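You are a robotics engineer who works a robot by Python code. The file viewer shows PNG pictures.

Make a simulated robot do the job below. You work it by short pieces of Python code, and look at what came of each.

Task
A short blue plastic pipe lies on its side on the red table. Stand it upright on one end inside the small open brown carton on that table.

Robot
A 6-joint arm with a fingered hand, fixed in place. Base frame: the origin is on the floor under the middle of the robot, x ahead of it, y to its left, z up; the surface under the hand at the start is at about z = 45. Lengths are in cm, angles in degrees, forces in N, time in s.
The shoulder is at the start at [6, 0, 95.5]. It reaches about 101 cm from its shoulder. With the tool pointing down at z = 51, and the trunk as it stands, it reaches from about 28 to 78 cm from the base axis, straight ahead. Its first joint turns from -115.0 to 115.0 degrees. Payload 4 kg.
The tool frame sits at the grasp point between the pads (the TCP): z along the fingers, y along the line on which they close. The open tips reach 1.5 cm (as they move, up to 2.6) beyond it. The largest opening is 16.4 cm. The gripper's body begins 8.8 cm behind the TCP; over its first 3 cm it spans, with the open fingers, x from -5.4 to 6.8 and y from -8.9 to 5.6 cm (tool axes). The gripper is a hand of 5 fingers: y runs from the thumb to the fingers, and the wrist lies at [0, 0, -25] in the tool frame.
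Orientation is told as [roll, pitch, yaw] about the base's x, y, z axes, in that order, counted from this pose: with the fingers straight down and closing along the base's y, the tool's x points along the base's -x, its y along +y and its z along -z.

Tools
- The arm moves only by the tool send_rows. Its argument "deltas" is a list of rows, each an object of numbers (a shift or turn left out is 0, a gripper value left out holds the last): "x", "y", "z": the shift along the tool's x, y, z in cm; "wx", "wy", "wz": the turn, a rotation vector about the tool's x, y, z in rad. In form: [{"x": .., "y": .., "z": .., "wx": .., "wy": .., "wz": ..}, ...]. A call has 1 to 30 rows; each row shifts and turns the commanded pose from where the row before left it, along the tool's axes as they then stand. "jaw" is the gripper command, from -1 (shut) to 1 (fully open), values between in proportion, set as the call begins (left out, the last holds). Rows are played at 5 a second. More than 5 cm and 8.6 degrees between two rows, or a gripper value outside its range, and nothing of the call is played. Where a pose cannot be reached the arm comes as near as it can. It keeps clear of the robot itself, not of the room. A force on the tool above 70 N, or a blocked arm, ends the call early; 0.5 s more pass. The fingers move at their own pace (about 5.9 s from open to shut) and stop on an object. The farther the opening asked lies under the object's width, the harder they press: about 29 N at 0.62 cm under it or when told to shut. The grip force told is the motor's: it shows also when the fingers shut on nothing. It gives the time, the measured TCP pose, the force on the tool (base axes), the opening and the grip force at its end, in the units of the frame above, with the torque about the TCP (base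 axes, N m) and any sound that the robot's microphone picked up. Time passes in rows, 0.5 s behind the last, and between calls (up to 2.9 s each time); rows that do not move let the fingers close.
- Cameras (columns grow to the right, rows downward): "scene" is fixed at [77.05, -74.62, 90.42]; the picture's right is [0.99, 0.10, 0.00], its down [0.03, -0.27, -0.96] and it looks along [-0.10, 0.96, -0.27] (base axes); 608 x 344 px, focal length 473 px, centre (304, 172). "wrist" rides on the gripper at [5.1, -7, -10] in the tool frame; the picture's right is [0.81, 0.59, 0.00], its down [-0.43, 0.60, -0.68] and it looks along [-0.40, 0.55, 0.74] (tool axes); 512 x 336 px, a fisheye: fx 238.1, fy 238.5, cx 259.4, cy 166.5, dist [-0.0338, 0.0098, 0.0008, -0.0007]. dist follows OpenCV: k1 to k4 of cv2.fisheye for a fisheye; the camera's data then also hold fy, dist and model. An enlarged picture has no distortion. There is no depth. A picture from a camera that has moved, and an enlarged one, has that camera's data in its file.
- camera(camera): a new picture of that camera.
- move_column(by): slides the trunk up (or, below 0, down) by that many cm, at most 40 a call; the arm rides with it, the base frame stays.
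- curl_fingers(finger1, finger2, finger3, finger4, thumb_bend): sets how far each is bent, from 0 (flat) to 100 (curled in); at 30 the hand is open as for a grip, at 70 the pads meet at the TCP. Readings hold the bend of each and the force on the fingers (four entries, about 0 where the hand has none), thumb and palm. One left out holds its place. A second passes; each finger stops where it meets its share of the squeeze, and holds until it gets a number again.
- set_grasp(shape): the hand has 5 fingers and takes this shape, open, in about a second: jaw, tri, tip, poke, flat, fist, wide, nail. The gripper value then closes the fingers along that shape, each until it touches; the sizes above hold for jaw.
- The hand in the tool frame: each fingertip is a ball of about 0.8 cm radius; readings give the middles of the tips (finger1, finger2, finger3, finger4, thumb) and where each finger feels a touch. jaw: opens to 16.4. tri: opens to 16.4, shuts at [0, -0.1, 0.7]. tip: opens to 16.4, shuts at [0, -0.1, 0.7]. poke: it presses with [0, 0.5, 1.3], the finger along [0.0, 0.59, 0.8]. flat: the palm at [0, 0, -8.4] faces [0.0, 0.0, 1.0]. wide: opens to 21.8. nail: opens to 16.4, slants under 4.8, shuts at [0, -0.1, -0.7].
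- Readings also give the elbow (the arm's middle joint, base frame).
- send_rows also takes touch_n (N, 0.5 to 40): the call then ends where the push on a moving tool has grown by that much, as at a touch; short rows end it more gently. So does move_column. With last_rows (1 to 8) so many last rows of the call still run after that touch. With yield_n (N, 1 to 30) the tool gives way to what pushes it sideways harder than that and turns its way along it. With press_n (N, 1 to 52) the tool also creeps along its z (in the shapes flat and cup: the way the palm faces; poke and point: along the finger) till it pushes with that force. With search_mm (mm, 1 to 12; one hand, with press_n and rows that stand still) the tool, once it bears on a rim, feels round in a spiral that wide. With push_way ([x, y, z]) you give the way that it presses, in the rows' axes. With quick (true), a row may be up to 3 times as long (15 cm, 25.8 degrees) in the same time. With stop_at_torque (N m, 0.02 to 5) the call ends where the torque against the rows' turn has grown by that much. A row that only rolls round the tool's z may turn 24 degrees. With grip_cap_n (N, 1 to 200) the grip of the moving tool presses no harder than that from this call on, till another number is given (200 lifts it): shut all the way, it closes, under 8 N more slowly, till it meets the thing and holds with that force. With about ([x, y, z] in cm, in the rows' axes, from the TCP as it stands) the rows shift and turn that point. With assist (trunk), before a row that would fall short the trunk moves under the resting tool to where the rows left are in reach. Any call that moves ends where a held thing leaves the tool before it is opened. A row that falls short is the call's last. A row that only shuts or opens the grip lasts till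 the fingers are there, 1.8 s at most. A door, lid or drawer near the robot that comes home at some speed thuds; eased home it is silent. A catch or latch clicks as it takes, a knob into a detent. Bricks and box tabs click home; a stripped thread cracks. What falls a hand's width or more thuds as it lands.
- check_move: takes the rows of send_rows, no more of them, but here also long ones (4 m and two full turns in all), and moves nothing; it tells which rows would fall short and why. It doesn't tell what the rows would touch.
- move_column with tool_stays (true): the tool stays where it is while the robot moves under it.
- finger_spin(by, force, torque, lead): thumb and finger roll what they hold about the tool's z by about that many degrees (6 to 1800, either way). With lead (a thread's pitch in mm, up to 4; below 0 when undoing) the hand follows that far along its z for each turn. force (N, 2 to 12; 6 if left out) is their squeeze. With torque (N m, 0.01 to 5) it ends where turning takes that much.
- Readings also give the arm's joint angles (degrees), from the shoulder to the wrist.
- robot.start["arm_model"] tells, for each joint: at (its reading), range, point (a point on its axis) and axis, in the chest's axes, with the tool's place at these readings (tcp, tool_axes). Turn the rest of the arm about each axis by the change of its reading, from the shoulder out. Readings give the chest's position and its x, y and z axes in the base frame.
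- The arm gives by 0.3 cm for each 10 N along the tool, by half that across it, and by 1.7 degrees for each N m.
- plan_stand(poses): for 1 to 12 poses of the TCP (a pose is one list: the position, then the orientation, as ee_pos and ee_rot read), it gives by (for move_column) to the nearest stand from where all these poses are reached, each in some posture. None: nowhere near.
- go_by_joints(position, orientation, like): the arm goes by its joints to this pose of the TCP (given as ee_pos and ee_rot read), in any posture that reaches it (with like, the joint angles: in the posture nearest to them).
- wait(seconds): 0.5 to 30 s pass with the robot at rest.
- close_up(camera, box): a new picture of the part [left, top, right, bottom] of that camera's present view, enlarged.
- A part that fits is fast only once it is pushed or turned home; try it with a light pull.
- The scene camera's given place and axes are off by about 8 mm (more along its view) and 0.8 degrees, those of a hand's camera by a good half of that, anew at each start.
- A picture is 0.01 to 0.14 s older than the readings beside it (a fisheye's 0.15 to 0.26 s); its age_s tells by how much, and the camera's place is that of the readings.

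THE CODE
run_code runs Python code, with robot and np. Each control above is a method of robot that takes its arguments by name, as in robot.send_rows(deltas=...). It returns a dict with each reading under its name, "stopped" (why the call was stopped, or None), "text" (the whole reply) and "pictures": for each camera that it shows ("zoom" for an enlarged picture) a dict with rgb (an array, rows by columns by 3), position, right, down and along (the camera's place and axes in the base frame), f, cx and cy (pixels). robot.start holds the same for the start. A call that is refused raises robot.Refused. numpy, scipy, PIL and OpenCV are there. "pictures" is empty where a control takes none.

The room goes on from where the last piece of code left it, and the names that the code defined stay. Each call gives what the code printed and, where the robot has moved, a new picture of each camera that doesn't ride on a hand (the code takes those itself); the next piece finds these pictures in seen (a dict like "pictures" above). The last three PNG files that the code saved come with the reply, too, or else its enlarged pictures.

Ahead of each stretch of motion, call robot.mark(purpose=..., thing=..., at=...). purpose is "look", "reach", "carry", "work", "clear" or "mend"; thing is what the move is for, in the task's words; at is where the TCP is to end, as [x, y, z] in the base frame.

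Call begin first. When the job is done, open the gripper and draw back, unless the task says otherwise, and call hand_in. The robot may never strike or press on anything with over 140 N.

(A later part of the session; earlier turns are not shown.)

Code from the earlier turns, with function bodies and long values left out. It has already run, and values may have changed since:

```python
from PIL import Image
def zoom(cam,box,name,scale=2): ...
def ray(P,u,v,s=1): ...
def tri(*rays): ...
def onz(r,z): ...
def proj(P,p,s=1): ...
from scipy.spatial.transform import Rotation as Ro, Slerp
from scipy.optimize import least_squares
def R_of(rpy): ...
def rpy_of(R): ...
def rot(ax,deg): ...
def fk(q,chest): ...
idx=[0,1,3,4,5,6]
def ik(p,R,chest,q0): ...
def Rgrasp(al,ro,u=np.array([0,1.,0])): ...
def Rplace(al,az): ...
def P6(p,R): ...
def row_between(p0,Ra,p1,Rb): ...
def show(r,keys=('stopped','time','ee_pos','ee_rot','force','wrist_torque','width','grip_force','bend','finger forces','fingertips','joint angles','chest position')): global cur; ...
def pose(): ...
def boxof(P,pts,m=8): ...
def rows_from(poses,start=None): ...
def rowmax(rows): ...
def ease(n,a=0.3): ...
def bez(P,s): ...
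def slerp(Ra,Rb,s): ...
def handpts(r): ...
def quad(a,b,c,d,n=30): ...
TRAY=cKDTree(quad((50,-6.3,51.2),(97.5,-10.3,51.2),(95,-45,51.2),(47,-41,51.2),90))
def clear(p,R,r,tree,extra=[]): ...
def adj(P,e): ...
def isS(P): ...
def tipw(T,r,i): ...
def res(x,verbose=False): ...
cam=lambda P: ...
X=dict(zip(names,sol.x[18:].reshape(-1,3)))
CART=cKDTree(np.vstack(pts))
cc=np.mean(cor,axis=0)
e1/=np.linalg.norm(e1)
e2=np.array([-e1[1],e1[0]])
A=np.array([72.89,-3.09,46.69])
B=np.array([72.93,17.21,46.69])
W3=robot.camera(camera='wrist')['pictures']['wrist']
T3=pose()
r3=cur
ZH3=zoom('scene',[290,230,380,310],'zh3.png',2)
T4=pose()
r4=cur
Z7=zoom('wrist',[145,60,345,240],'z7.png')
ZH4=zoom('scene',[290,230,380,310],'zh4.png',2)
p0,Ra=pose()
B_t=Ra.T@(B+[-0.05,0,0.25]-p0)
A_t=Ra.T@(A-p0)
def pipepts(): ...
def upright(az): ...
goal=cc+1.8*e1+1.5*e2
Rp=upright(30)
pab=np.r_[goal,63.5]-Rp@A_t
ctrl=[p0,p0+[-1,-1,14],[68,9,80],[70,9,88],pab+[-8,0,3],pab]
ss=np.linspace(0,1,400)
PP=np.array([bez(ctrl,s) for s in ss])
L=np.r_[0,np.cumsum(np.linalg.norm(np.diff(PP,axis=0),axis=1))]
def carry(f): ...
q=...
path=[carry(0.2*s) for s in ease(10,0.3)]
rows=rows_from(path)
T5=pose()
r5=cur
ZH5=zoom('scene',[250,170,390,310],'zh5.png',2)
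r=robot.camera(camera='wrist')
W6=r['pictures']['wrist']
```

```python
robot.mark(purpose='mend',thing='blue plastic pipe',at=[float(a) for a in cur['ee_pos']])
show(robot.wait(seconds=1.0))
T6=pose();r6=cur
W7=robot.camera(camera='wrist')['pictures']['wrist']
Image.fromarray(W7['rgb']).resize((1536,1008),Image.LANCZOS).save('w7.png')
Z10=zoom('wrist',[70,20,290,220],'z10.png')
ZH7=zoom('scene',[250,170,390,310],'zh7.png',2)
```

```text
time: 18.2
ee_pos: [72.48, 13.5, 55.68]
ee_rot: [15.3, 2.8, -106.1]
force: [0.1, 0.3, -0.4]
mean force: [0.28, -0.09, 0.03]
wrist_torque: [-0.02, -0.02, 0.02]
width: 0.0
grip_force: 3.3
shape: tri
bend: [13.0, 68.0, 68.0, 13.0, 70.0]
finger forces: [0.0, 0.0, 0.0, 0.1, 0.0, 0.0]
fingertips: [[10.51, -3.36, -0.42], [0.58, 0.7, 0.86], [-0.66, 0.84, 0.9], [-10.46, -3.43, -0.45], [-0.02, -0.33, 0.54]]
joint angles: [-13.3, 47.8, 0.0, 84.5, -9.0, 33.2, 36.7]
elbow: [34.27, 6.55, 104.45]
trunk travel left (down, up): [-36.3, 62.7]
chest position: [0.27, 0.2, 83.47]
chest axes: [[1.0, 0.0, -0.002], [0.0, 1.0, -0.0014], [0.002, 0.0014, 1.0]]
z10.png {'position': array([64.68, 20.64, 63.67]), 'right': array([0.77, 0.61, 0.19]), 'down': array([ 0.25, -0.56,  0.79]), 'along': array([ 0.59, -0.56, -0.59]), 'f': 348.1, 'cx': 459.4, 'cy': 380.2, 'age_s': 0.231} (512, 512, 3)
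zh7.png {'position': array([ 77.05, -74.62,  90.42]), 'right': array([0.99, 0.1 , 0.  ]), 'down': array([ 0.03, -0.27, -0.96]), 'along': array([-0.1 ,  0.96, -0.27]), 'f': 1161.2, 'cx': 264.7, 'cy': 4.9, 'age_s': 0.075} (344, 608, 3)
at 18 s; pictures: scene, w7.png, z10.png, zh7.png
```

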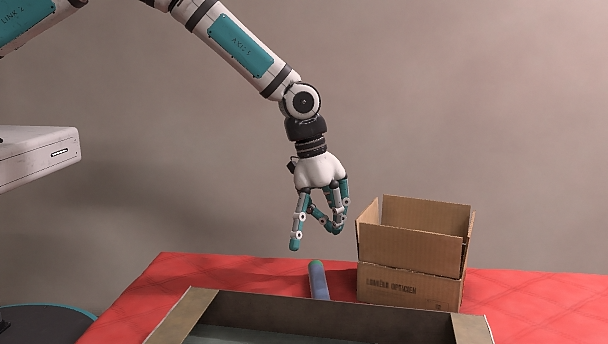

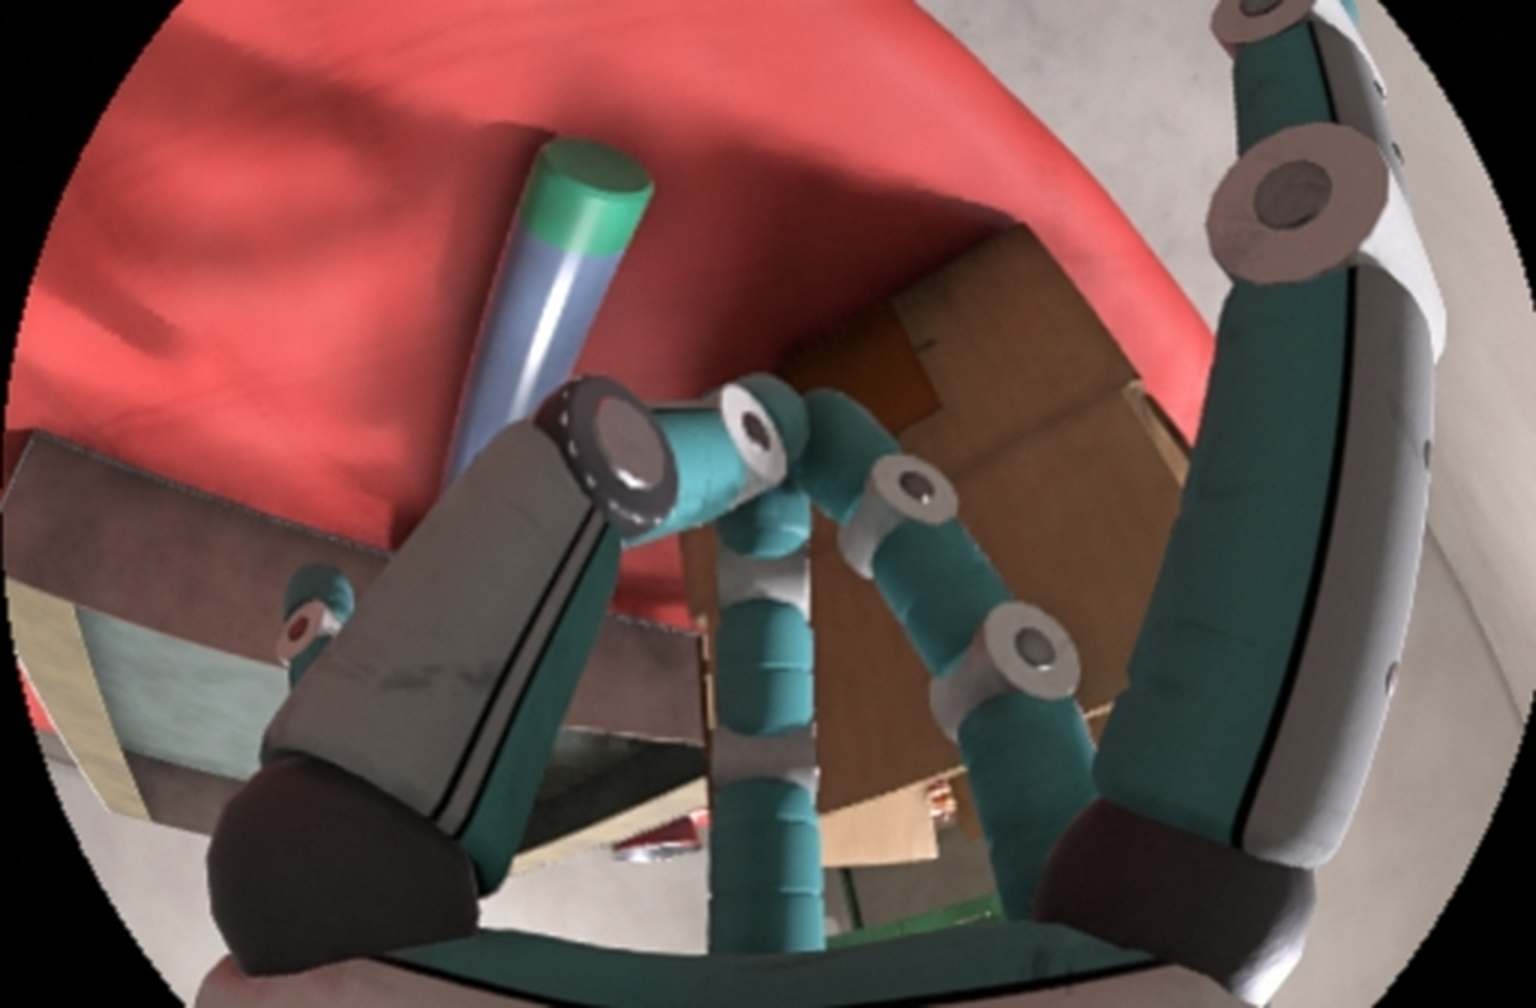

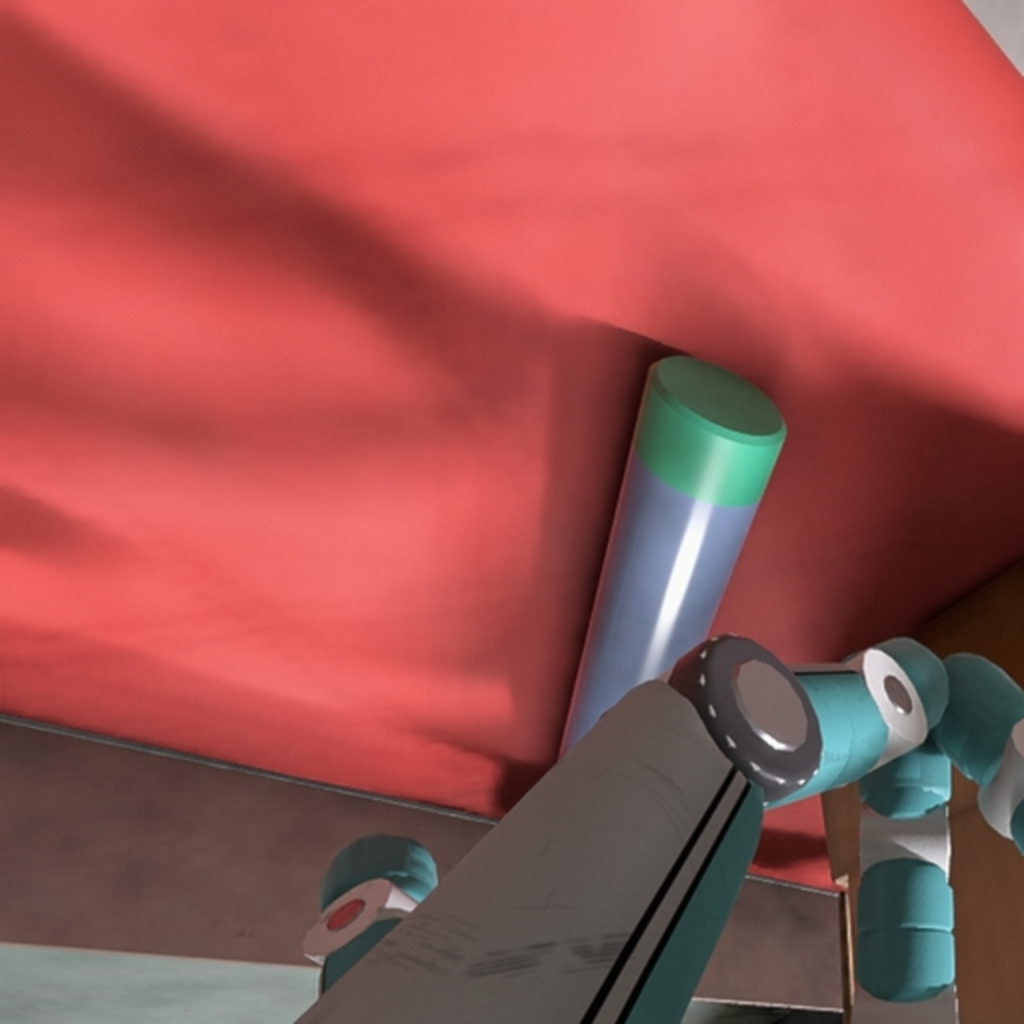

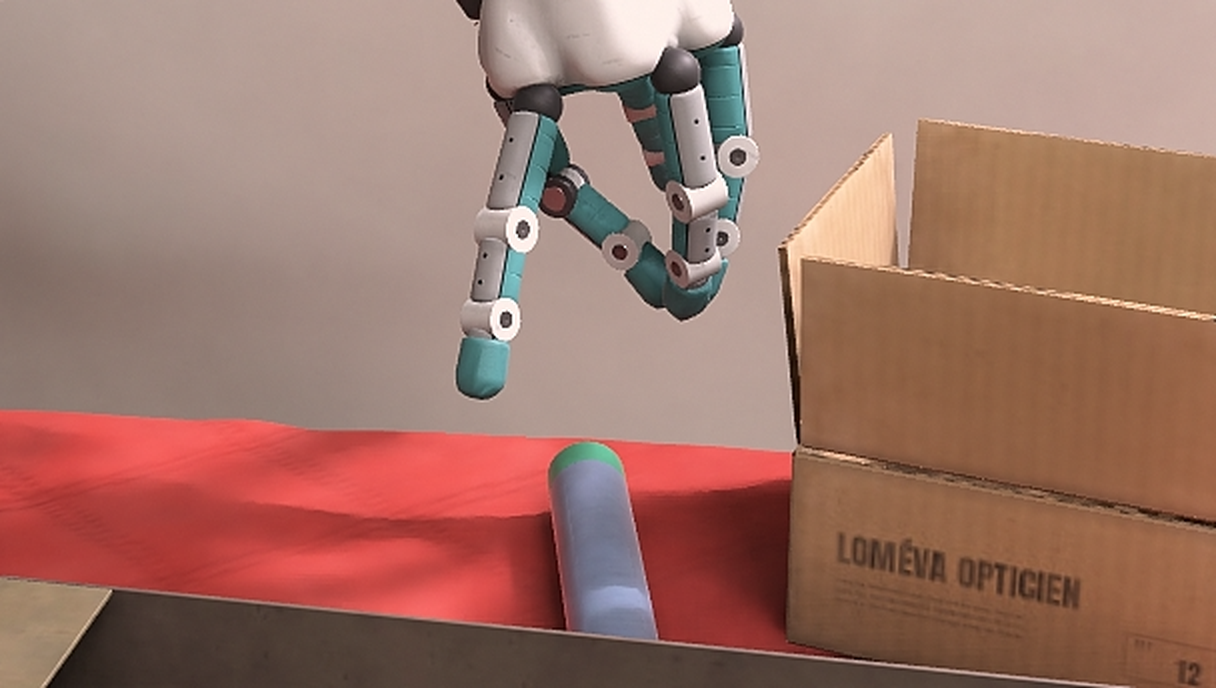

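```python
LP=20.3;RP=1.59
def fitpipe(sil,endB=[],endA=[],x0=None,flat=False,verbose=True):
    def AB(x):
        B=x[:3];d=x[3:6]/np.linalg.norm(x[3:6]);return B-LP*d,B
    def f(x):
        A,B=AB(x);out=[np.linalg.norm(x[3:6])-1]
        for P,u,v,s in sil:
            o,d=ray(cam(P),u,v,s);n=np.cross(d,B-A);n/=np.linalg.norm(n);out.append(abs((A-o)@n)-RP)
        for E,p in ((endB,B),(endA,A)):
            for P,u,v,s in E:
                o,d=ray(cam(P),u,v,s);out+=list(np.cross(p-o,d))
        if flat: out+=[3*(A[2]-46.69),3*(B[2]-46.69)]
        return np.array(out)
    r=least_squares(f,x0)
    if verbose: print('res',r.fun)
    return AB(r.x)
print('before grip',tri(ray(cam(W3),899,392,3),ray(cam(ZH3),606,254,2)))
print('in grip',tri(ray(cam(Z7),778,462,2),ray(cam(ZH4),603,245,2)))
print(fitpipe([(Z7,160,711,2),(Z7,640,641,2),(Z7,545,386,2),(Z7,178,524,2),(ZH4,536,245,2),(ZH4,485,592,2),(ZH4,660,360,2),(ZH4,640,606,2)],[(Z7,778,462,2)],x0=np.r_[B,0,1,0]))
A2,B2=fitpipe([(Z10,634,452,2),(Z10,561,750,2),(Z10,759,503,2),(Z10,708,635,2),(ZH7,548,480,2),(ZH7,567,628,2),(ZH7,624,475,2),(ZH7,658,635,2)],[(Z10,720,395,2)],x0=np.r_[70,15,46.7,-.1,1,0],flat=True)
print(A2,B2)
for z in (45.1,40,30): print(z,[onz(ray(cam(W7),u,v,3),z) for u,v in [(915,2),(1060,150),(1213,343)]])
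print('carton corner pred',proj(cam(W7),X['bbl'],3),'seen (1021,223)')
```

```text
before grip (array([72.95, 17.2 , 46.55]), [0.06, 0.06])
in grip (array([72.87, 17.3 , 46.74]), [0.06, 0.06])
res [-0.    0.01 -0.01 -0.04  0.02  0.02  0.01  0.02  0.01  0.01  0.01 -0.01]
(array([72.83, -2.91, 46.4 ]), array([72.83, 17.38, 46.88]))
res [ 0.   -0.08 -0.   -0.    0.01 -0.02  0.02 -0.04 -0.   -0.    0.05 -0.02 -0.   -0.  ]
[72.53 -6.84 46.69] [69.16 13.18 46.69]
45.1 [array([73.64, 21.3 , 45.1 ]), array([80.81, 21.08, 45.1 ]), array([95.67, 20.97, 45.1 ])]
40 [array([75.93, 21.6 , 40.  ]), array([85.09, 21.32, 40.  ]), array([104.05,  21.19,  40.  ])]
30 [array([80.43, 22.19, 30.  ]), array([93.48, 21.8 , 30.  ]), array([120.5,  21.6,  30. ])]
carton corner pred [1019.24  225.82] seen (1021,223)
at 18 s; pictures: none, as the robot has not moved
```

```python
def handpts(r):
    out=[]
    for name,ang in (('f1',-18),('f2',54),('f3',126),('f4',198),('th',270)):
        e=np.array([np.cos(np.radians(ang)),np.sin(np.radians(ang)),0])
        if name in('f1','f4'): ch=[(4.5,-8.5),(11.9,-1.1)]
        else: ch=[(4.5,-8.5),((4.4 if name=='th' else 3.6)+0.5*r,-3.8),(r+.9,-1.2),(r,.7)]
        for a,b in zip(ch,ch[1:]):
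            for s in np.linspace(0,1,8):
                out.append((name,e*(a[0]+s*(b[0]-a[0]))+[0,0,a[1]+s*(b[1]-a[1])],0.85 if b[1]==.7 else 1.1))
        for rr,z in ((4.3,-9.6),(3.7,-11),(2.9,-12.5),(2,-14)): out.append(('lobe',e*rr+[0,0,z],1.4))
    for a in np.arange(0,360,12):
        for z,rr in ((-8.4,5.0),(-10,5.1),(-12,4.7),(-13.5,4.0),(-15,3.3),(-17,3.3),(-18.5,4.2),(-21,4.5),(-25,5.2)): out.append(('body',np.array([rr*np.cos(np.radians(a)),rr*np.sin(np.radians(a)),z]),0.05))
    out.append(('cam',np.array([5.6,-7.7,-11]),2.2))
    return out
for al in (6,9,12,15):
    best=[]
    for az in (15,20,25,30,35,40):
        for a in (1,2,3,4):
            for b in (1,2,3):
                R=Rplace(al,az);p=np.r_[cc+a*e1+b*e2,65.6-2.7]-R@np.array([0,-.3,.55])
                c=clear(p,R,4.0,CART);best.append((c[1],c[0],az,a,b))
    best.sort(reverse=True);print(al,best[:3],[x for x in best if x[3]<=3 and x[4]<=2][:3])
u2=(B2-A2)/np.linalg.norm(B2-A2);A2[2]=B2[2]=46.63
al=10;Rg=Rgrasp(al,0,u2)
c_t=np.array([0,-0.27,0.68-0.08]);pg=B2-2.7*u2-Rg@c_t;print(pg,rpy_of(Rg))
print([pg+Rg@np.array(t) for t in r3['fingertips']],pg+Rg@np.array(r6['fingertips'][0]))
print(ik(pg,Rg,np.array(cur['chest position']),cur['joint angles']))
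```

```text
6 [(0.9, 'lobe', 20, 4, 3), (0.8, 'body', 15, 4, 3), (0.7, 'lobe', 15, 4, 2)] [(0.2, 'lobe', 15, 3, 2), (0.1, 'lobe', 20, 3, 2), (-0.1, 'lobe', 20, 2, 2)]
9 [(1.3, 'lobe', 20, 4, 3), (1.2, 'body', 15, 4, 3), (1.0, 'body', 20, 3, 3)] [(0.7, 'lobe', 15, 3, 2), (0.5, 'lobe', 20, 3, 2), (0.3, 'body', 20, 2, 2)]
12 [(1.8, 'lobe', 15, 4, 3), (1.6, 'lobe', 20, 4, 3), (1.4, 'body', 20, 3, 3)] [(1.0, 'body', 15, 3, 2), (0.8, 'lobe', 20, 3, 2), (0.7, 'lobe', 20, 2, 2)]
15 [(2.0, 'th', 15, 4, 3), (1.9, 'lobe', 20, 4, 3), (1.9, 'lobe', 20, 3, 3)] [(1.5, 'lobe', 15, 3, 2), (1.3, 'lobe', 20, 3, 2), (1.2, 'lobe', 20, 2, 2)]
[69.86 10.66 47.22] [ -0.   -10.   -80.44]
[array([64.48, 21.08, 46.27]), array([72.27, 13.09, 46.12]), array([72.99,  8.94, 46.89]), array([68.12, -0.63, 50.18]), array([66.46,  9.95, 46.69])] [64.81 20.38 45.81]
(array([-13.19,  61.44,   0.  ,  72.43, -13.55,  47.66,  12.9 ]), np.float64(3.6898295564920116e-14))
at 18 s; pictures: none, as the robot has not moved
```

```python
al=12;Rg=Rgrasp(al,0,u2);pg=B2-2.7*u2-Rg@c_t;print(pg,rpy_of(Rg))
p0,Ra=pose()
path=[(bez([p0,pg+[0,0,6.5],pg+[0,0,4],pg],s),slerp(Ra,Rg,np.sin(min(1,s*1.45)*np.pi/2))) for s in ease(22,0.15)]
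rows=rows_from(path);print(rowmax(rows),min(clear(p,R,3.5,CART)[1] for p,R in path))
robot.mark(purpose='mend',thing='blue plastic pipe',at=[float(a) for a in pg])
show(robot.send_rows(deltas=rows,jaw=-0.33,touch_n=4))
W8=robot.camera(camera='wrist')['pictures']['wrist'];T8=pose();r8=cur
Z11=zoom('wrist',[145,60,345,240],'z11.png')
ZH8=zoom('scene',[270,230,360,310],'zh8.png',2)
```

```text
[69.85 10.68 47.22] [ -0.   -12.   -80.44]
(np.float64(0.559375217170819), np.float64(3.6031849979888118)) 2.6
time: 23.2
ee_pos: [69.74, 10.69, 47.13]
ee_rot: [0.1, -11.8, -80.3]
force: [0.8, -0.2, -0.8]
wrist_torque: [-0.02, 0.03, -0.01]
width: 5.4
grip_force: 0.2
shape: tri
bend: [0.0, 56.0, 57.0, 0.0, 57.0]
finger forces: [0.1, 0.0, 0.1, 0.0, 0.1, 0.0]
fingertips: [[11.22, -3.59, -1.1], [2.14, 2.94, 0.68], [-2.05, 2.87, 0.66], [-11.25, -3.59, -1.07], [-0.01, -3.5, 0.64]]
joint angles: [-14.0, 61.1, 0.0, 72.8, -15.9, 47.8, 15.3]
elbow: [38.14, 7.63, 97.15]
joints allow a turn about the tool's z of: [150.0, -180.0]
trunk travel left (down, up): [-36.3, 62.7]
chest position: [0.28, 0.21, 83.47]
chest axes: [[1.0, 0.0, -0.0022], [0.0, 1.0, -0.0014], [0.0022, 0.0014, 1.0]]
z11.png {'position': array([61.62, 16.43, 55.98]), 'right': array([ 0.45,  0.88, -0.16]), 'down': array([ 0.63, -0.18,  0.75]), 'along': array([ 0.63, -0.44, -0.64]), 'f': 520.0, 'cx': 298.4, 'cy': 303.2, 'age_s': 0.21} (512, 512, 3)
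zh8.png {'position': array([ 77.05, -74.62,  90.42]), 'right': array([0.99, 0.1 , 0.  ]), 'down': array([ 0.03, -0.27, -0.96]), 'along': array([-0.1 ,  0.96, -0.27]), 'f': 2032.0, 'cx': 256.7, 'cy': -249.4, 'age_s': 0.087} (344, 608, 3)
at 23 s; pictures: scene, z11.png, zh8.png
```

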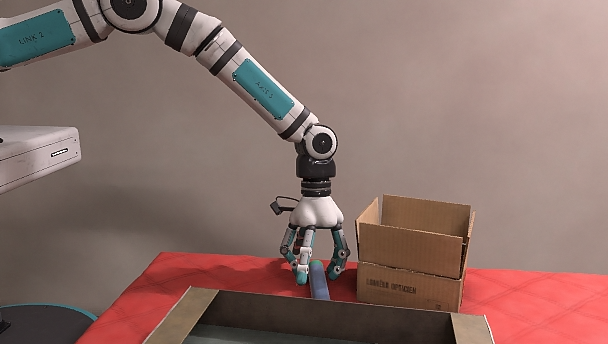

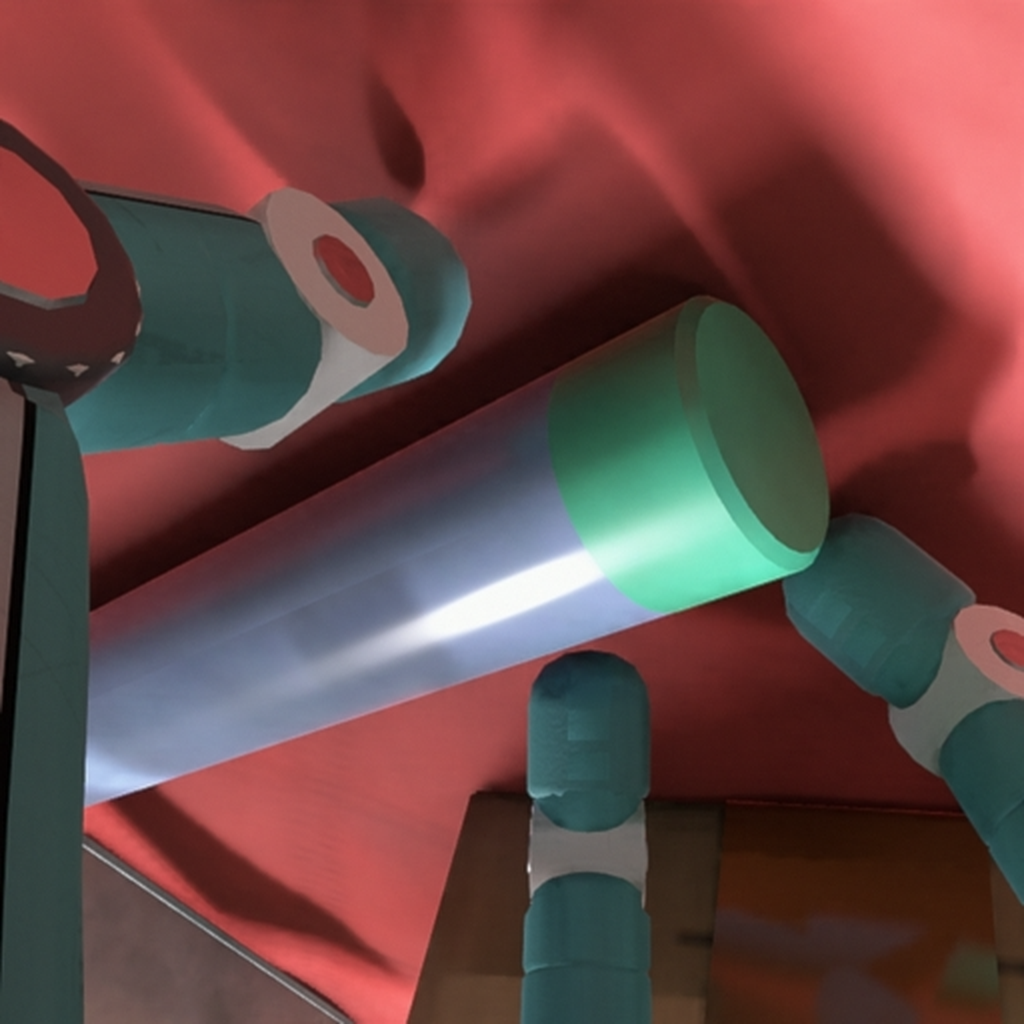

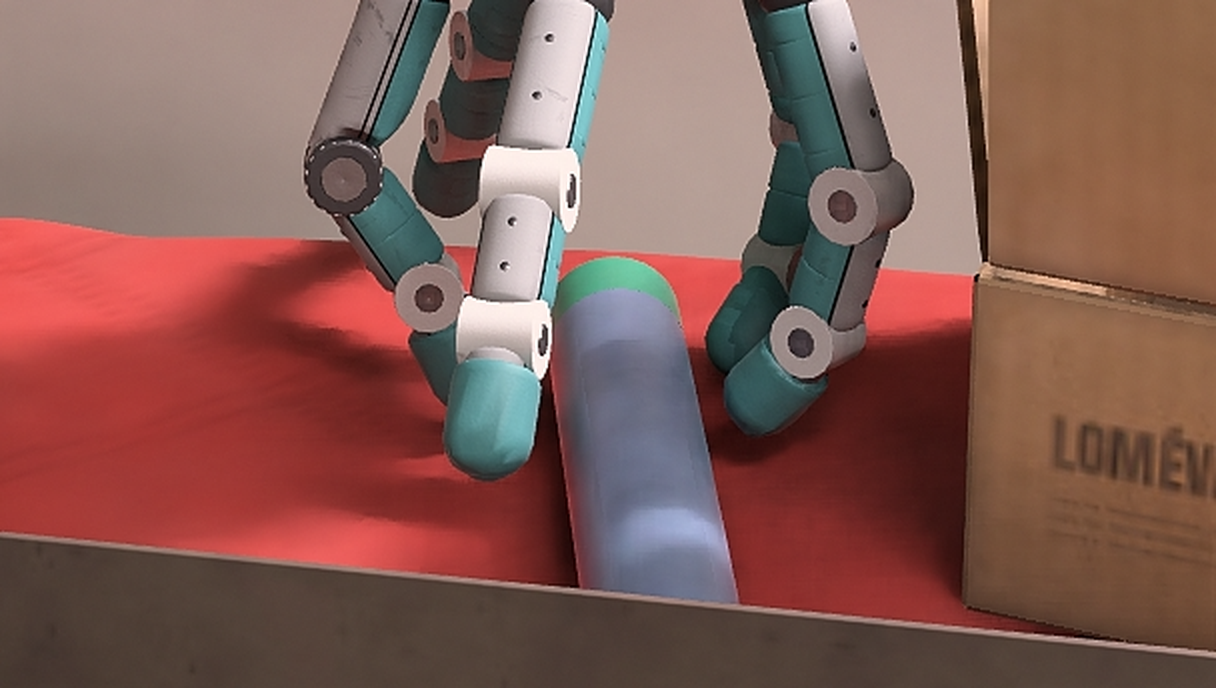

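```python
def intool(AB,T):
    a,b=[T[1].T@(p-T[0]) for p in AB];d=(b-a)/np.linalg.norm(b-a);c=b-d*b[0]/d[0]
    print('world',AB,'\n tool A',a,'B',b,'at x=0',c,'alpha',np.degrees(np.arctan2(-d[2],d[0])).round(1),'skew',np.degrees(np.arcsin(d[1])).round(1));return a,b
AB=fitpipe([(Z11,92,611,2),(Z11,555,371,2),(Z11,88,805,2),(Z11,660,615,2)],[(Z11,761,427,2)],x0=np.r_[B2,u2]);intool(AB,T8)
AB=fitpipe([(Z11,92,611,2),(Z11,555,371,2),(Z11,88,805,2),(Z11,660,615,2),(ZH8,680,322,2),(ZH8,739,600,2),(ZH8,580,585,2),(ZH8,557,420,2)],[(Z11,761,427,2)],x0=np.r_[B2,u2]);intool(AB,T8)
```

```text
res [ 0.    0.   -0.01 -0.    0.01  0.    0.02 -0.01]
world (array([72.44, -6.95, 46.69]), array([69.18, 13.09, 46.64])) 
 tool A [-17.37  -0.32   4.08] B [ 2.51 -0.14 -0.02] at x=0 [ 0.   -0.17  0.49] alpha 11.7 skew 0.5
res [ 0.    0.03 -0.02  0.01  0.01 -0.01  0.01 -0.   -0.    0.    0.01 -0.  ]
world (array([72.58, -6.89, 46.5 ]), array([69.14, 13.11, 46.7 ])) 
 tool A [-17.3   -0.17   4.26] B [ 2.53 -0.19 -0.09] at x=0 [ 0.   -0.19  0.47] alpha 12.4 skew -0.0
at 23 s; pictures: none, as the robot has not moved
```

```python
robot.mark(purpose='mend',thing='blue plastic pipe',at=[float(a) for a in cur['ee_pos']])
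show(robot.send_rows(deltas=[{},{},{},{}],jaw=3.15/8.2-1,grip_cap_n=10))
T9=pose();r9=cur
Z12=zoom('wrist',[145,60,345,240],'z12.png')
ZH9=zoom('scene',[270,230,360,310],'zh9.png',2)
```

```text
time: 25.1
ee_pos: [69.68, 10.73, 47.37]
ee_rot: [-0.1, -11.3, -80.4]
force: [-0.7, 1.6, 2.9]
mean force: [-0.3, 0.46, 0.63]
wrist_torque: [0.27, 0.14, -0.02]
width: 3.64
grip_force: 10.2
shape: tri
bend: [11.0, 63.0, 63.0, 23.0, 61.0]
finger forces: [2.5, 3.6, 4.0, 0.0, 7.6, 0.1]
fingertips: [[10.65, -3.36, -0.47], [1.25, 1.96, 0.54], [-1.34, 1.95, 0.52], [-9.33, -3.02, 0.33], [0.04, -2.41, 0.57]]
touch: [[10.73, -3.34, 0.25], [1.31, 1.27, 0.51], [-1.26, 1.28, 0.54], -, [0.02, -1.9, 0.63]]
joint angles: [-13.8, 61.1, 0.0, 72.6, -15.2, 47.9, 14.6]
elbow: [37.72, 7.77, 97.12]
joints allow a turn about the tool's z of: [150.0, -180.0]
trunk travel left (down, up): [-36.3, 62.7]
chest position: [0.27, 0.21, 83.47]
chest axes: [[1.0, 0.0001, -0.002], [-0.0001, 1.0, -0.0014], [0.002, 0.0014, 1.0]]
z12.png {'position': array([61.69, 16.39, 56.16]), 'right': array([ 0.45,  0.88, -0.16]), 'down': array([ 0.64, -0.19,  0.75]), 'along': array([ 0.63, -0.44, -0.64]), 'f': 520.0, 'cx': 298.4, 'cy': 303.2, 'age_s': 0.207} (512, 512, 3)
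zh9.png {'position': array([ 77.05, -74.62,  90.42]), 'right': array([0.99, 0.1 , 0.  ]), 'down': array([ 0.03, -0.27, -0.96]), 'along': array([-0.1 ,  0.96, -0.27]), 'f': 2032.0, 'cx': 256.7, 'cy': -249.4, 'age_s': 0.118} (344, 608, 3)
at 25 s; pictures: scene, z12.png, zh9.png
```

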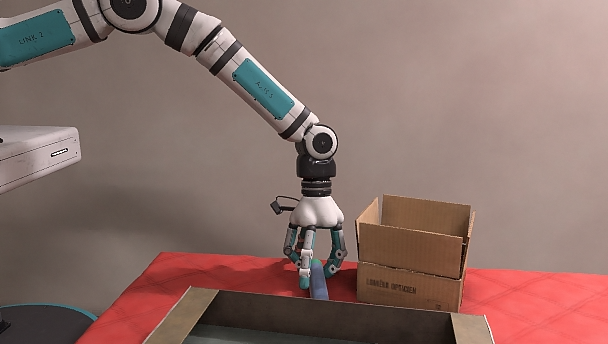

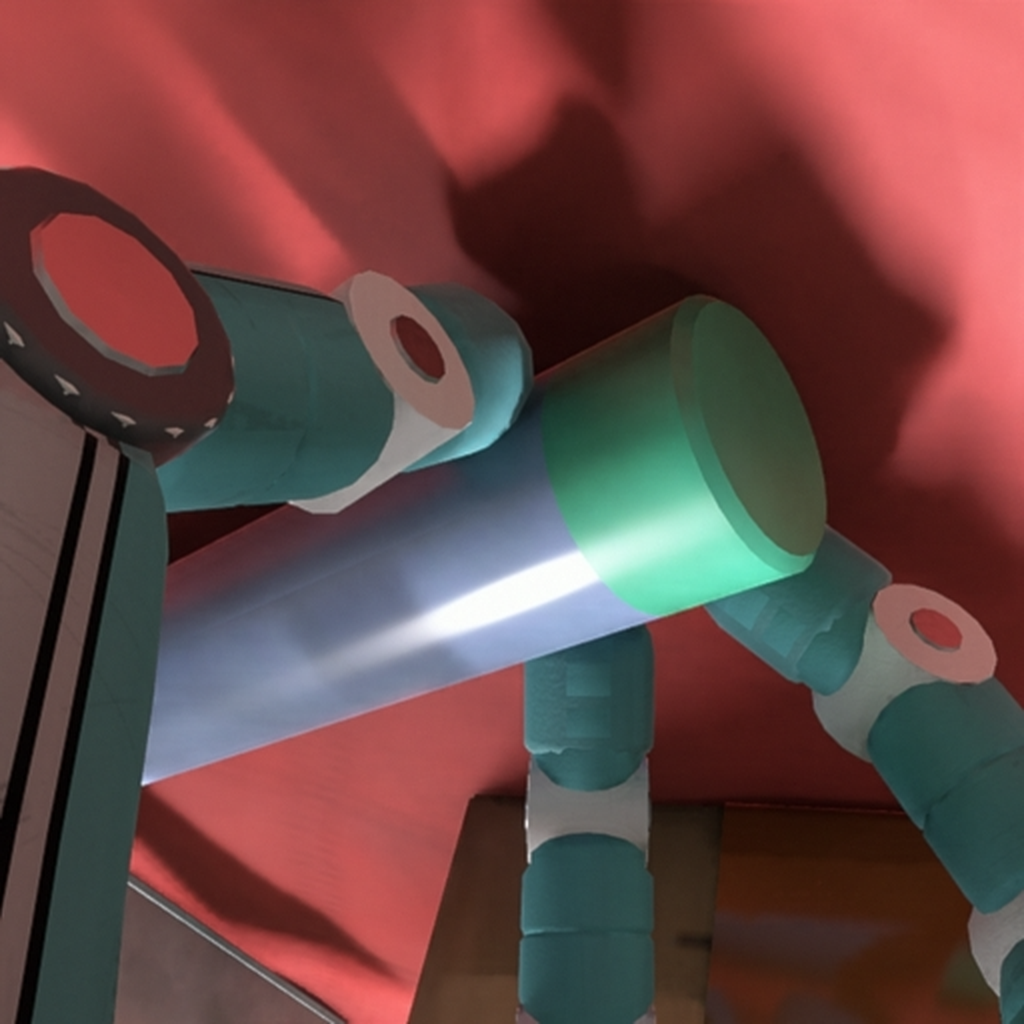

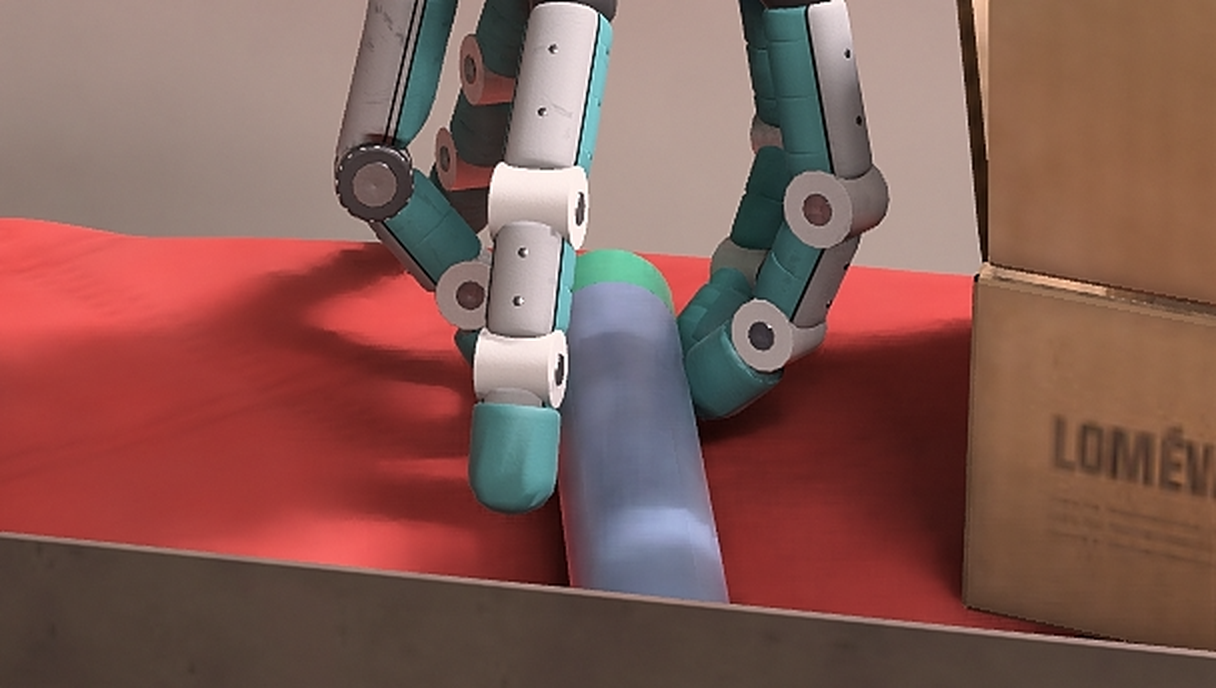

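```python
for nm,Z,T,r,uv in (('open',ZH8,T8,r8,(489,440)),('grip2',ZH9,T9,r9,(514,474)),('open1',ZH3,T3,r3,(386,275)),('grip1',ZH4,T4,r4,(422,323)),('drop',ZH5,T5,r5,(465,371)),('shut',ZH7,T6,r6,(480,377))):
    print(nm,'age',Z['age_s'],'bend',r['bend'][3],'seen',uv,'reading',proj(cam(Z),tipw(T,r,3),2),'flat',proj(cam(Z),T[0]+T[1]@np.array([-11.25,-3.59,-1.07]),2))
```

```text
open age 0.087 bend 0.0 seen (489, 440) reading [494.98 443.8 ] flat [494.98 443.8 ]
grip2 age 0.118 bend 23.0 seen (514, 474) reading [515.29 474.82] flat [491.56 436.1 ]
open1 age 0.092 bend 0.0 seen (386, 275) reading [392.17 275.86] flat [391.68 274.1 ]
grip1 age 0.123 bend 19.0 seen (422, 323) reading [428.27 328.82] flat [395.03 277.44]
drop age 0.076 bend 1.0 seen (465, 371) reading [474.73 376.49] flat [471.22 373.54]
shut age 0.075 bend 13.0 seen (480, 377) reading [488.52 378.14] flat [471.61 372.2 ]
at 25 s; pictures: none, as the robot has not moved
```

```python
robot.mark(purpose='mend',thing='blue plastic pipe',at=[float(a) for a in cur['ee_pos']])
show(robot.curl_fingers(finger1=3,finger2=66,finger3=66,finger4=15,thumb_bend=64))
show(robot.wait(seconds=0.6))
T10=pose();r10=cur
Z13=zoom('wrist',[145,60,345,240],'z13.png')
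ZH10=zoom('scene',[270,230,360,310],'zh10.png',2)
```

```text
time: 26.1
ee_pos: [69.77, 10.67, 47.28]
ee_rot: [0.1, -11.8, -80.4]
force: [-0.5, 0.3, 3.3]
mean force: [-0.71, 1.05, 2.53]
wrist_torque: [-0.01, 0.0, -0.03]
width: 9.7
grip_force: 5.9
shape: fingers
bend: [8.0, 61.0, 62.0, 17.0, 64.0]
finger forces: [0.0, 2.4, 2.9, 0.1, 5.9, 0.0]
fingertips: [[10.97, -3.6, -0.8], [1.44, 1.99, 0.81], [-1.36, 1.96, 0.77], [-10.12, -3.38, -0.29], [0.02, -2.33, 0.92]]
touch: [-, [1.45, 1.35, 0.71], [-1.48, 1.42, 0.7], -, [0.01, -1.79, 0.69]]
joint angles: [-13.9, 61.1, 0.0, 72.7, -15.9, 47.9, 15.2]
elbow: [37.95, 7.78, 97.13]
trunk travel left (down, up): [-36.3, 62.7]
chest position: [0.26, 0.21, 83.47]
chest axes: [[1.0, 0.0, -0.0019], [0.0, 1.0, -0.0014], [0.0019, 0.0014, 1.0]]
time: 26.7
ee_pos: [69.76, 10.68, 47.28]
ee_rot: [0.1, -11.8, -80.4]
force: [-0.9, 0.3, 2.8]
mean force: [-0.8, 0.8, 2.67]
wrist_torque: [-0.01, 0.02, 0.0]
width: 9.75
grip_force: 5.7
shape: fingers
bend: [6.0, 61.0, 62.0, 17.0, 64.0]
finger forces: [0.0, 2.3, 2.8, 0.1, 5.8, 0.0]
fingertips: [[11.11, -3.66, -0.85], [1.44, 1.99, 0.81], [-1.36, 1.96, 0.77], [-10.12, -3.38, -0.29], [0.02, -2.33, 0.92]]
touch: [-, [1.39, 1.4, 0.66], [-1.37, 1.45, 0.85], -, [-0.07, -1.83, 0.9]]
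joint angles: [-13.9, 61.1, 0.0, 72.7, -15.9, 48.0, 15.2]
elbow: [37.95, 7.78, 97.13]
trunk travel left (down, up): [-36.3, 62.7]
chest position: [0.26, 0.21, 83.47]
chest axes: [[1.0, 0.0, -0.0019], [0.0, 1.0, -0.0014], [0.0019, 0.0014, 1.0]]
z13.png {'position': array([61.59, 16.46, 56.06]), 'right': array([ 0.45,  0.88, -0.16]), 'down': array([ 0.63, -0.18,  0.75]), 'along': array([ 0.63, -0.44, -0.64]), 'f': 520.0, 'cx': 298.4, 'cy': 303.2, 'age_s': 0.205} (512, 512, 3)
zh10.png {'position': array([ 77.05, -74.62,  90.42]), 'right': array([0.99, 0.1 , 0.  ]), 'down': array([ 0.03, -0.27, -0.96]), 'along': array([-0.1 ,  0.96, -0.27]), 'f': 2032.0, 'cx': 256.7, 'cy': -249.4, 'age_s': 0.116} (344, 608, 3)
at 27 s; pictures: scene, z13.png, zh10.png
```

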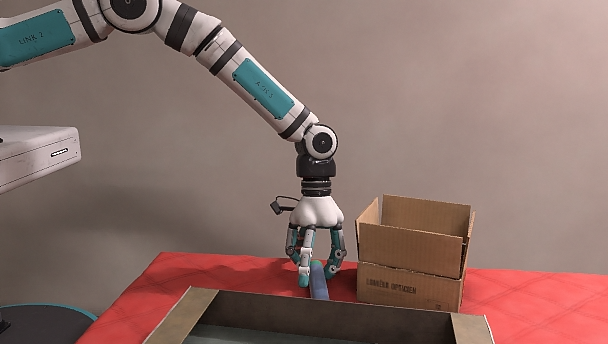

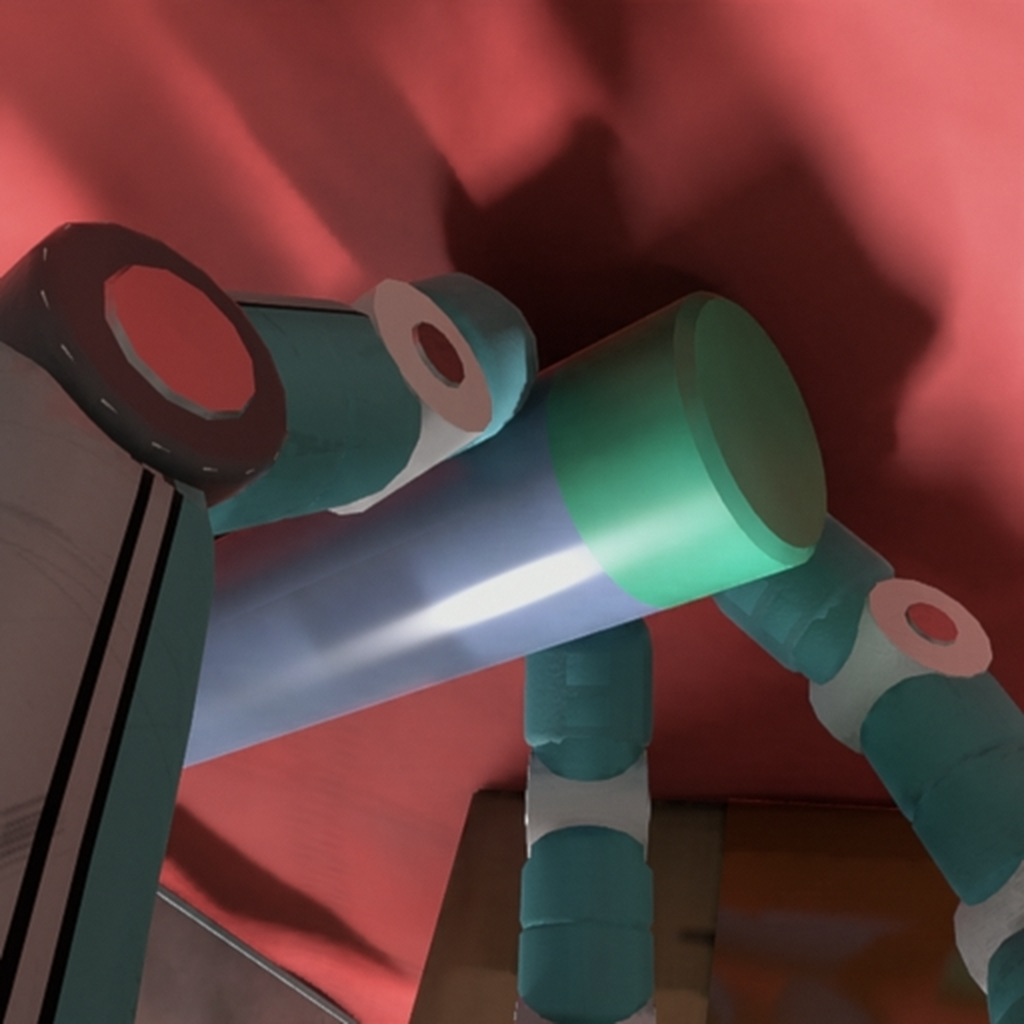

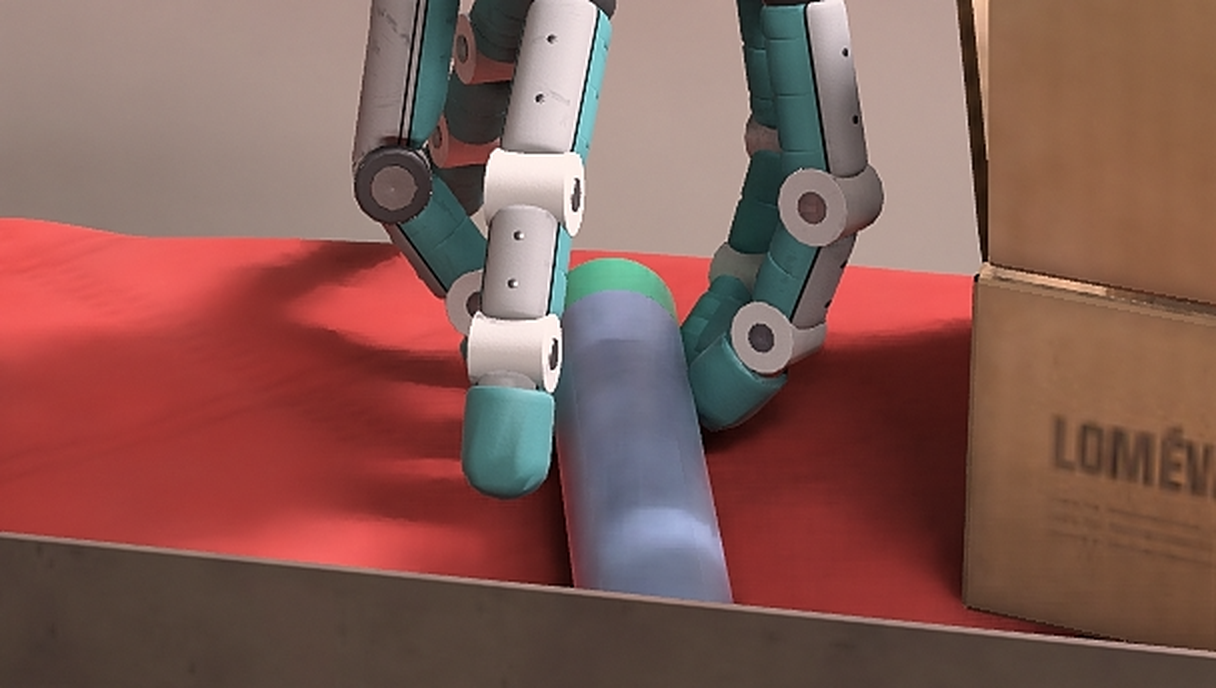

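```python
AB=fitpipe([(Z13,216,541,2),(Z13,550,367,2),(Z13,185,768,2),(Z13,655,612,2),(ZH10,677,322,2),(ZH10,733,600,2),(ZH10,574,585,2),(ZH10,560,490,2)],[(Z13,759,421,2)],x0=np.r_[B2,u2]);A_t,B_t=intool(AB,T10)
pS,RS=T10;uu=AB[1]-AB[0];uu[2]=0;uu/=np.linalg.norm(uu);side=np.cross(uu,[0,0,1.])
G_t=B_t+(A_t-B_t)*2.55/LP;G0=pS+RS@G_t;LG=LP-2.55
az0=np.degrees(np.arctan2(uu[1],uu[0]));AZ=22
def erect(th):
    t=th/90;psi=-(az0-AZ-6)*t**1.4
    R=rot(side,th)@rot(uu,psi)@RS
    a=np.radians(th);lift=4*max(0,(th-55)/35)**2
    G=G0+[0,0,RP*(np.cos(a)-1)+LG*np.sin(a)+lift]+side*RP*np.radians(psi)*(1-0.5*t**2)-uu*1.0*t**2
    return G-R@G_t,R
q=cur['joint angles']
for th in range(10,91,10):
    p,R=erect(th);q,e=ik(p,R,np.array(cur['chest position']),q);print(th,p,'end',p+R@A_t,q[idx],round(e,2),clear(p,R,2.5,CART,pipepts()),clear(p,R,2.5,TRAY,pipepts()))
robot.mark(purpose='carry',thing='blue plastic pipe',at=[92.0,10.3,63.0])
rows=rows_from([erect(16*s) for s in ease(7,0.3)]);print(rowmax(rows))
show(robot.send_rows(deltas=rows,grip_cap_n=20))
T11=pose();r11=cur
Z14=zoom('wrist',[145,60,345,240],'z14.png')
ZH11=zoom('scene',[260,200,380,310],'zh11.png',2)
```

```text
res [-0.    0.   -0.02 -0.    0.01  0.01  0.01 -0.01  0.03  0.    0.02 -0.01]
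world (array([72.4 , -6.87, 46.64]), array([69.03, 13.15, 46.75])) 
 tool A [-17.24  -0.33   4.26] B [ 2.61 -0.31 -0.01] at x=0 [ 0.   -0.31  0.55] alpha 12.1 skew 0.1
10 [69.66 10.55 50.35] end [72.27 -6.61 46.62] [-9.97 55.06 79.01 -2.71 42.72  2.93] 0.0 ('lobe', 3.8) ('pipe', 3.2)
20 [69.48 10.38 53.26] end [72.01 -5.87 46.55] [ -5.82  49.28  85.89  14.06  37.56 -11.99] 0.0 ('f3', 3.7) ('pipe', 3.6)
30 [69.28 10.18 55.92] end [71.64 -4.65 46.44] [ -1.62  44.77  92.39  35.09  34.74 -30.13] 0.0 ('f3', 3.7) ('pipe', 4.3)
40 [69.06  9.96 58.25] end [71.21 -3.   46.3 ] [  2.32  41.71  98.48  58.2   35.36 -49.04] 0.0 ('f3', 4.2) ('pipe', 5.5)
50 [68.84  9.73 60.16] end [70.71 -0.97 46.12] [  5.59  40.1  104.23  79.86  39.3  -64.95] 0.0 ('f3', 5.2) ('pipe', 7.1)
60 [68.64  9.51 61.7 ] end [70.19  1.37 45.99] [  7.75  39.73 109.68  98.52  45.53 -75.91] 0.0 ('f3', 6.0) ('pipe', 9.1)
70 [68.47  9.3  63.3 ] end [69.67  3.96 46.41] [  8.37  39.6  114.98 114.55  52.63 -81.49] 0.0 ('pipe', 6.4) ('pipe', 11.2)
80 [68.35  9.11 65.03] end [69.17  6.71 47.46] [  7.1   39.03 120.1  129.55  59.07 -82.47] 0.0 ('f3', 7.5) ('pipe', 13.4)
90 [68.31  8.96 66.89] end [68.73  9.53 49.15] [  3.79  37.3  124.77 144.81  63.12 -79.61] 0.0 ('pipe', 7.8) ('pipe', 15.7)
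(np.float64(0.8890422046293437), np.float64(3.205139421529746))
time: 28.6
ee_pos: [69.8, 10.55, 52.09]
ee_rot: [6.1, 4.5, -81.9]
force: [0.3, 0.0, -0.5]
wrist_torque: [-0.03, 0.0, -0.01]
width: 9.64
grip_force: 10.1
shape: fingers
bend: [8.0, 59.0, 60.0, 15.0, 64.0]
finger forces: [0.1, 5.0, 5.2, 0.0, 10.2, 0.0]
fingertips: [[10.89, -3.63, -0.8], [1.4, 2.38, 0.85], [-1.51, 2.41, 0.86], [-10.35, -3.46, -0.39], [0.01, -1.9, 0.6]]
touch: [-, [1.35, 1.83, 0.73], [-1.46, 1.79, 0.85], -, [-0.03, -1.28, 0.64]]
joint angles: [-7.5, 51.5, 0.0, 82.7, 6.9, 39.8, -5.5]
elbow: [35.78, 3.64, 102.41]
joints allow a turn about the tool's z of: [170.0, -160.0]
trunk travel left (down, up): [-36.3, 62.7]
chest position: [0.28, 0.19, 83.47]
chest axes: [[1.0, 0.0, -0.0021], [0.0, 1.0, -0.0012], [0.0021, 0.0012, 1.0]]
z14.png {'position': array([61.01, 13.6 , 61.53]), 'right': array([0.47, 0.88, 0.12]), 'down': array([ 0.58, -0.41,  0.7 ]), 'along': array([ 0.66, -0.26, -0.7 ]), 'f': 520.0, 'cx': 298.4, 'cy': 303.2, 'age_s': 0.209} (512, 512, 3)
zh11.png {'position': array([ 77.05, -74.62,  90.42]), 'right': array([0.99, 0.1 , 0.  ]), 'down': array([ 0.03, -0.27, -0.96]), 'along': array([-0.1 ,  0.96, -0.27]), 'f': 1477.8, 'cx': 254.0, 'cy': -87.6, 'age_s': 0.086} (344, 608, 3)
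at 29 s; pictures: scene, z14.png, zh11.png
```

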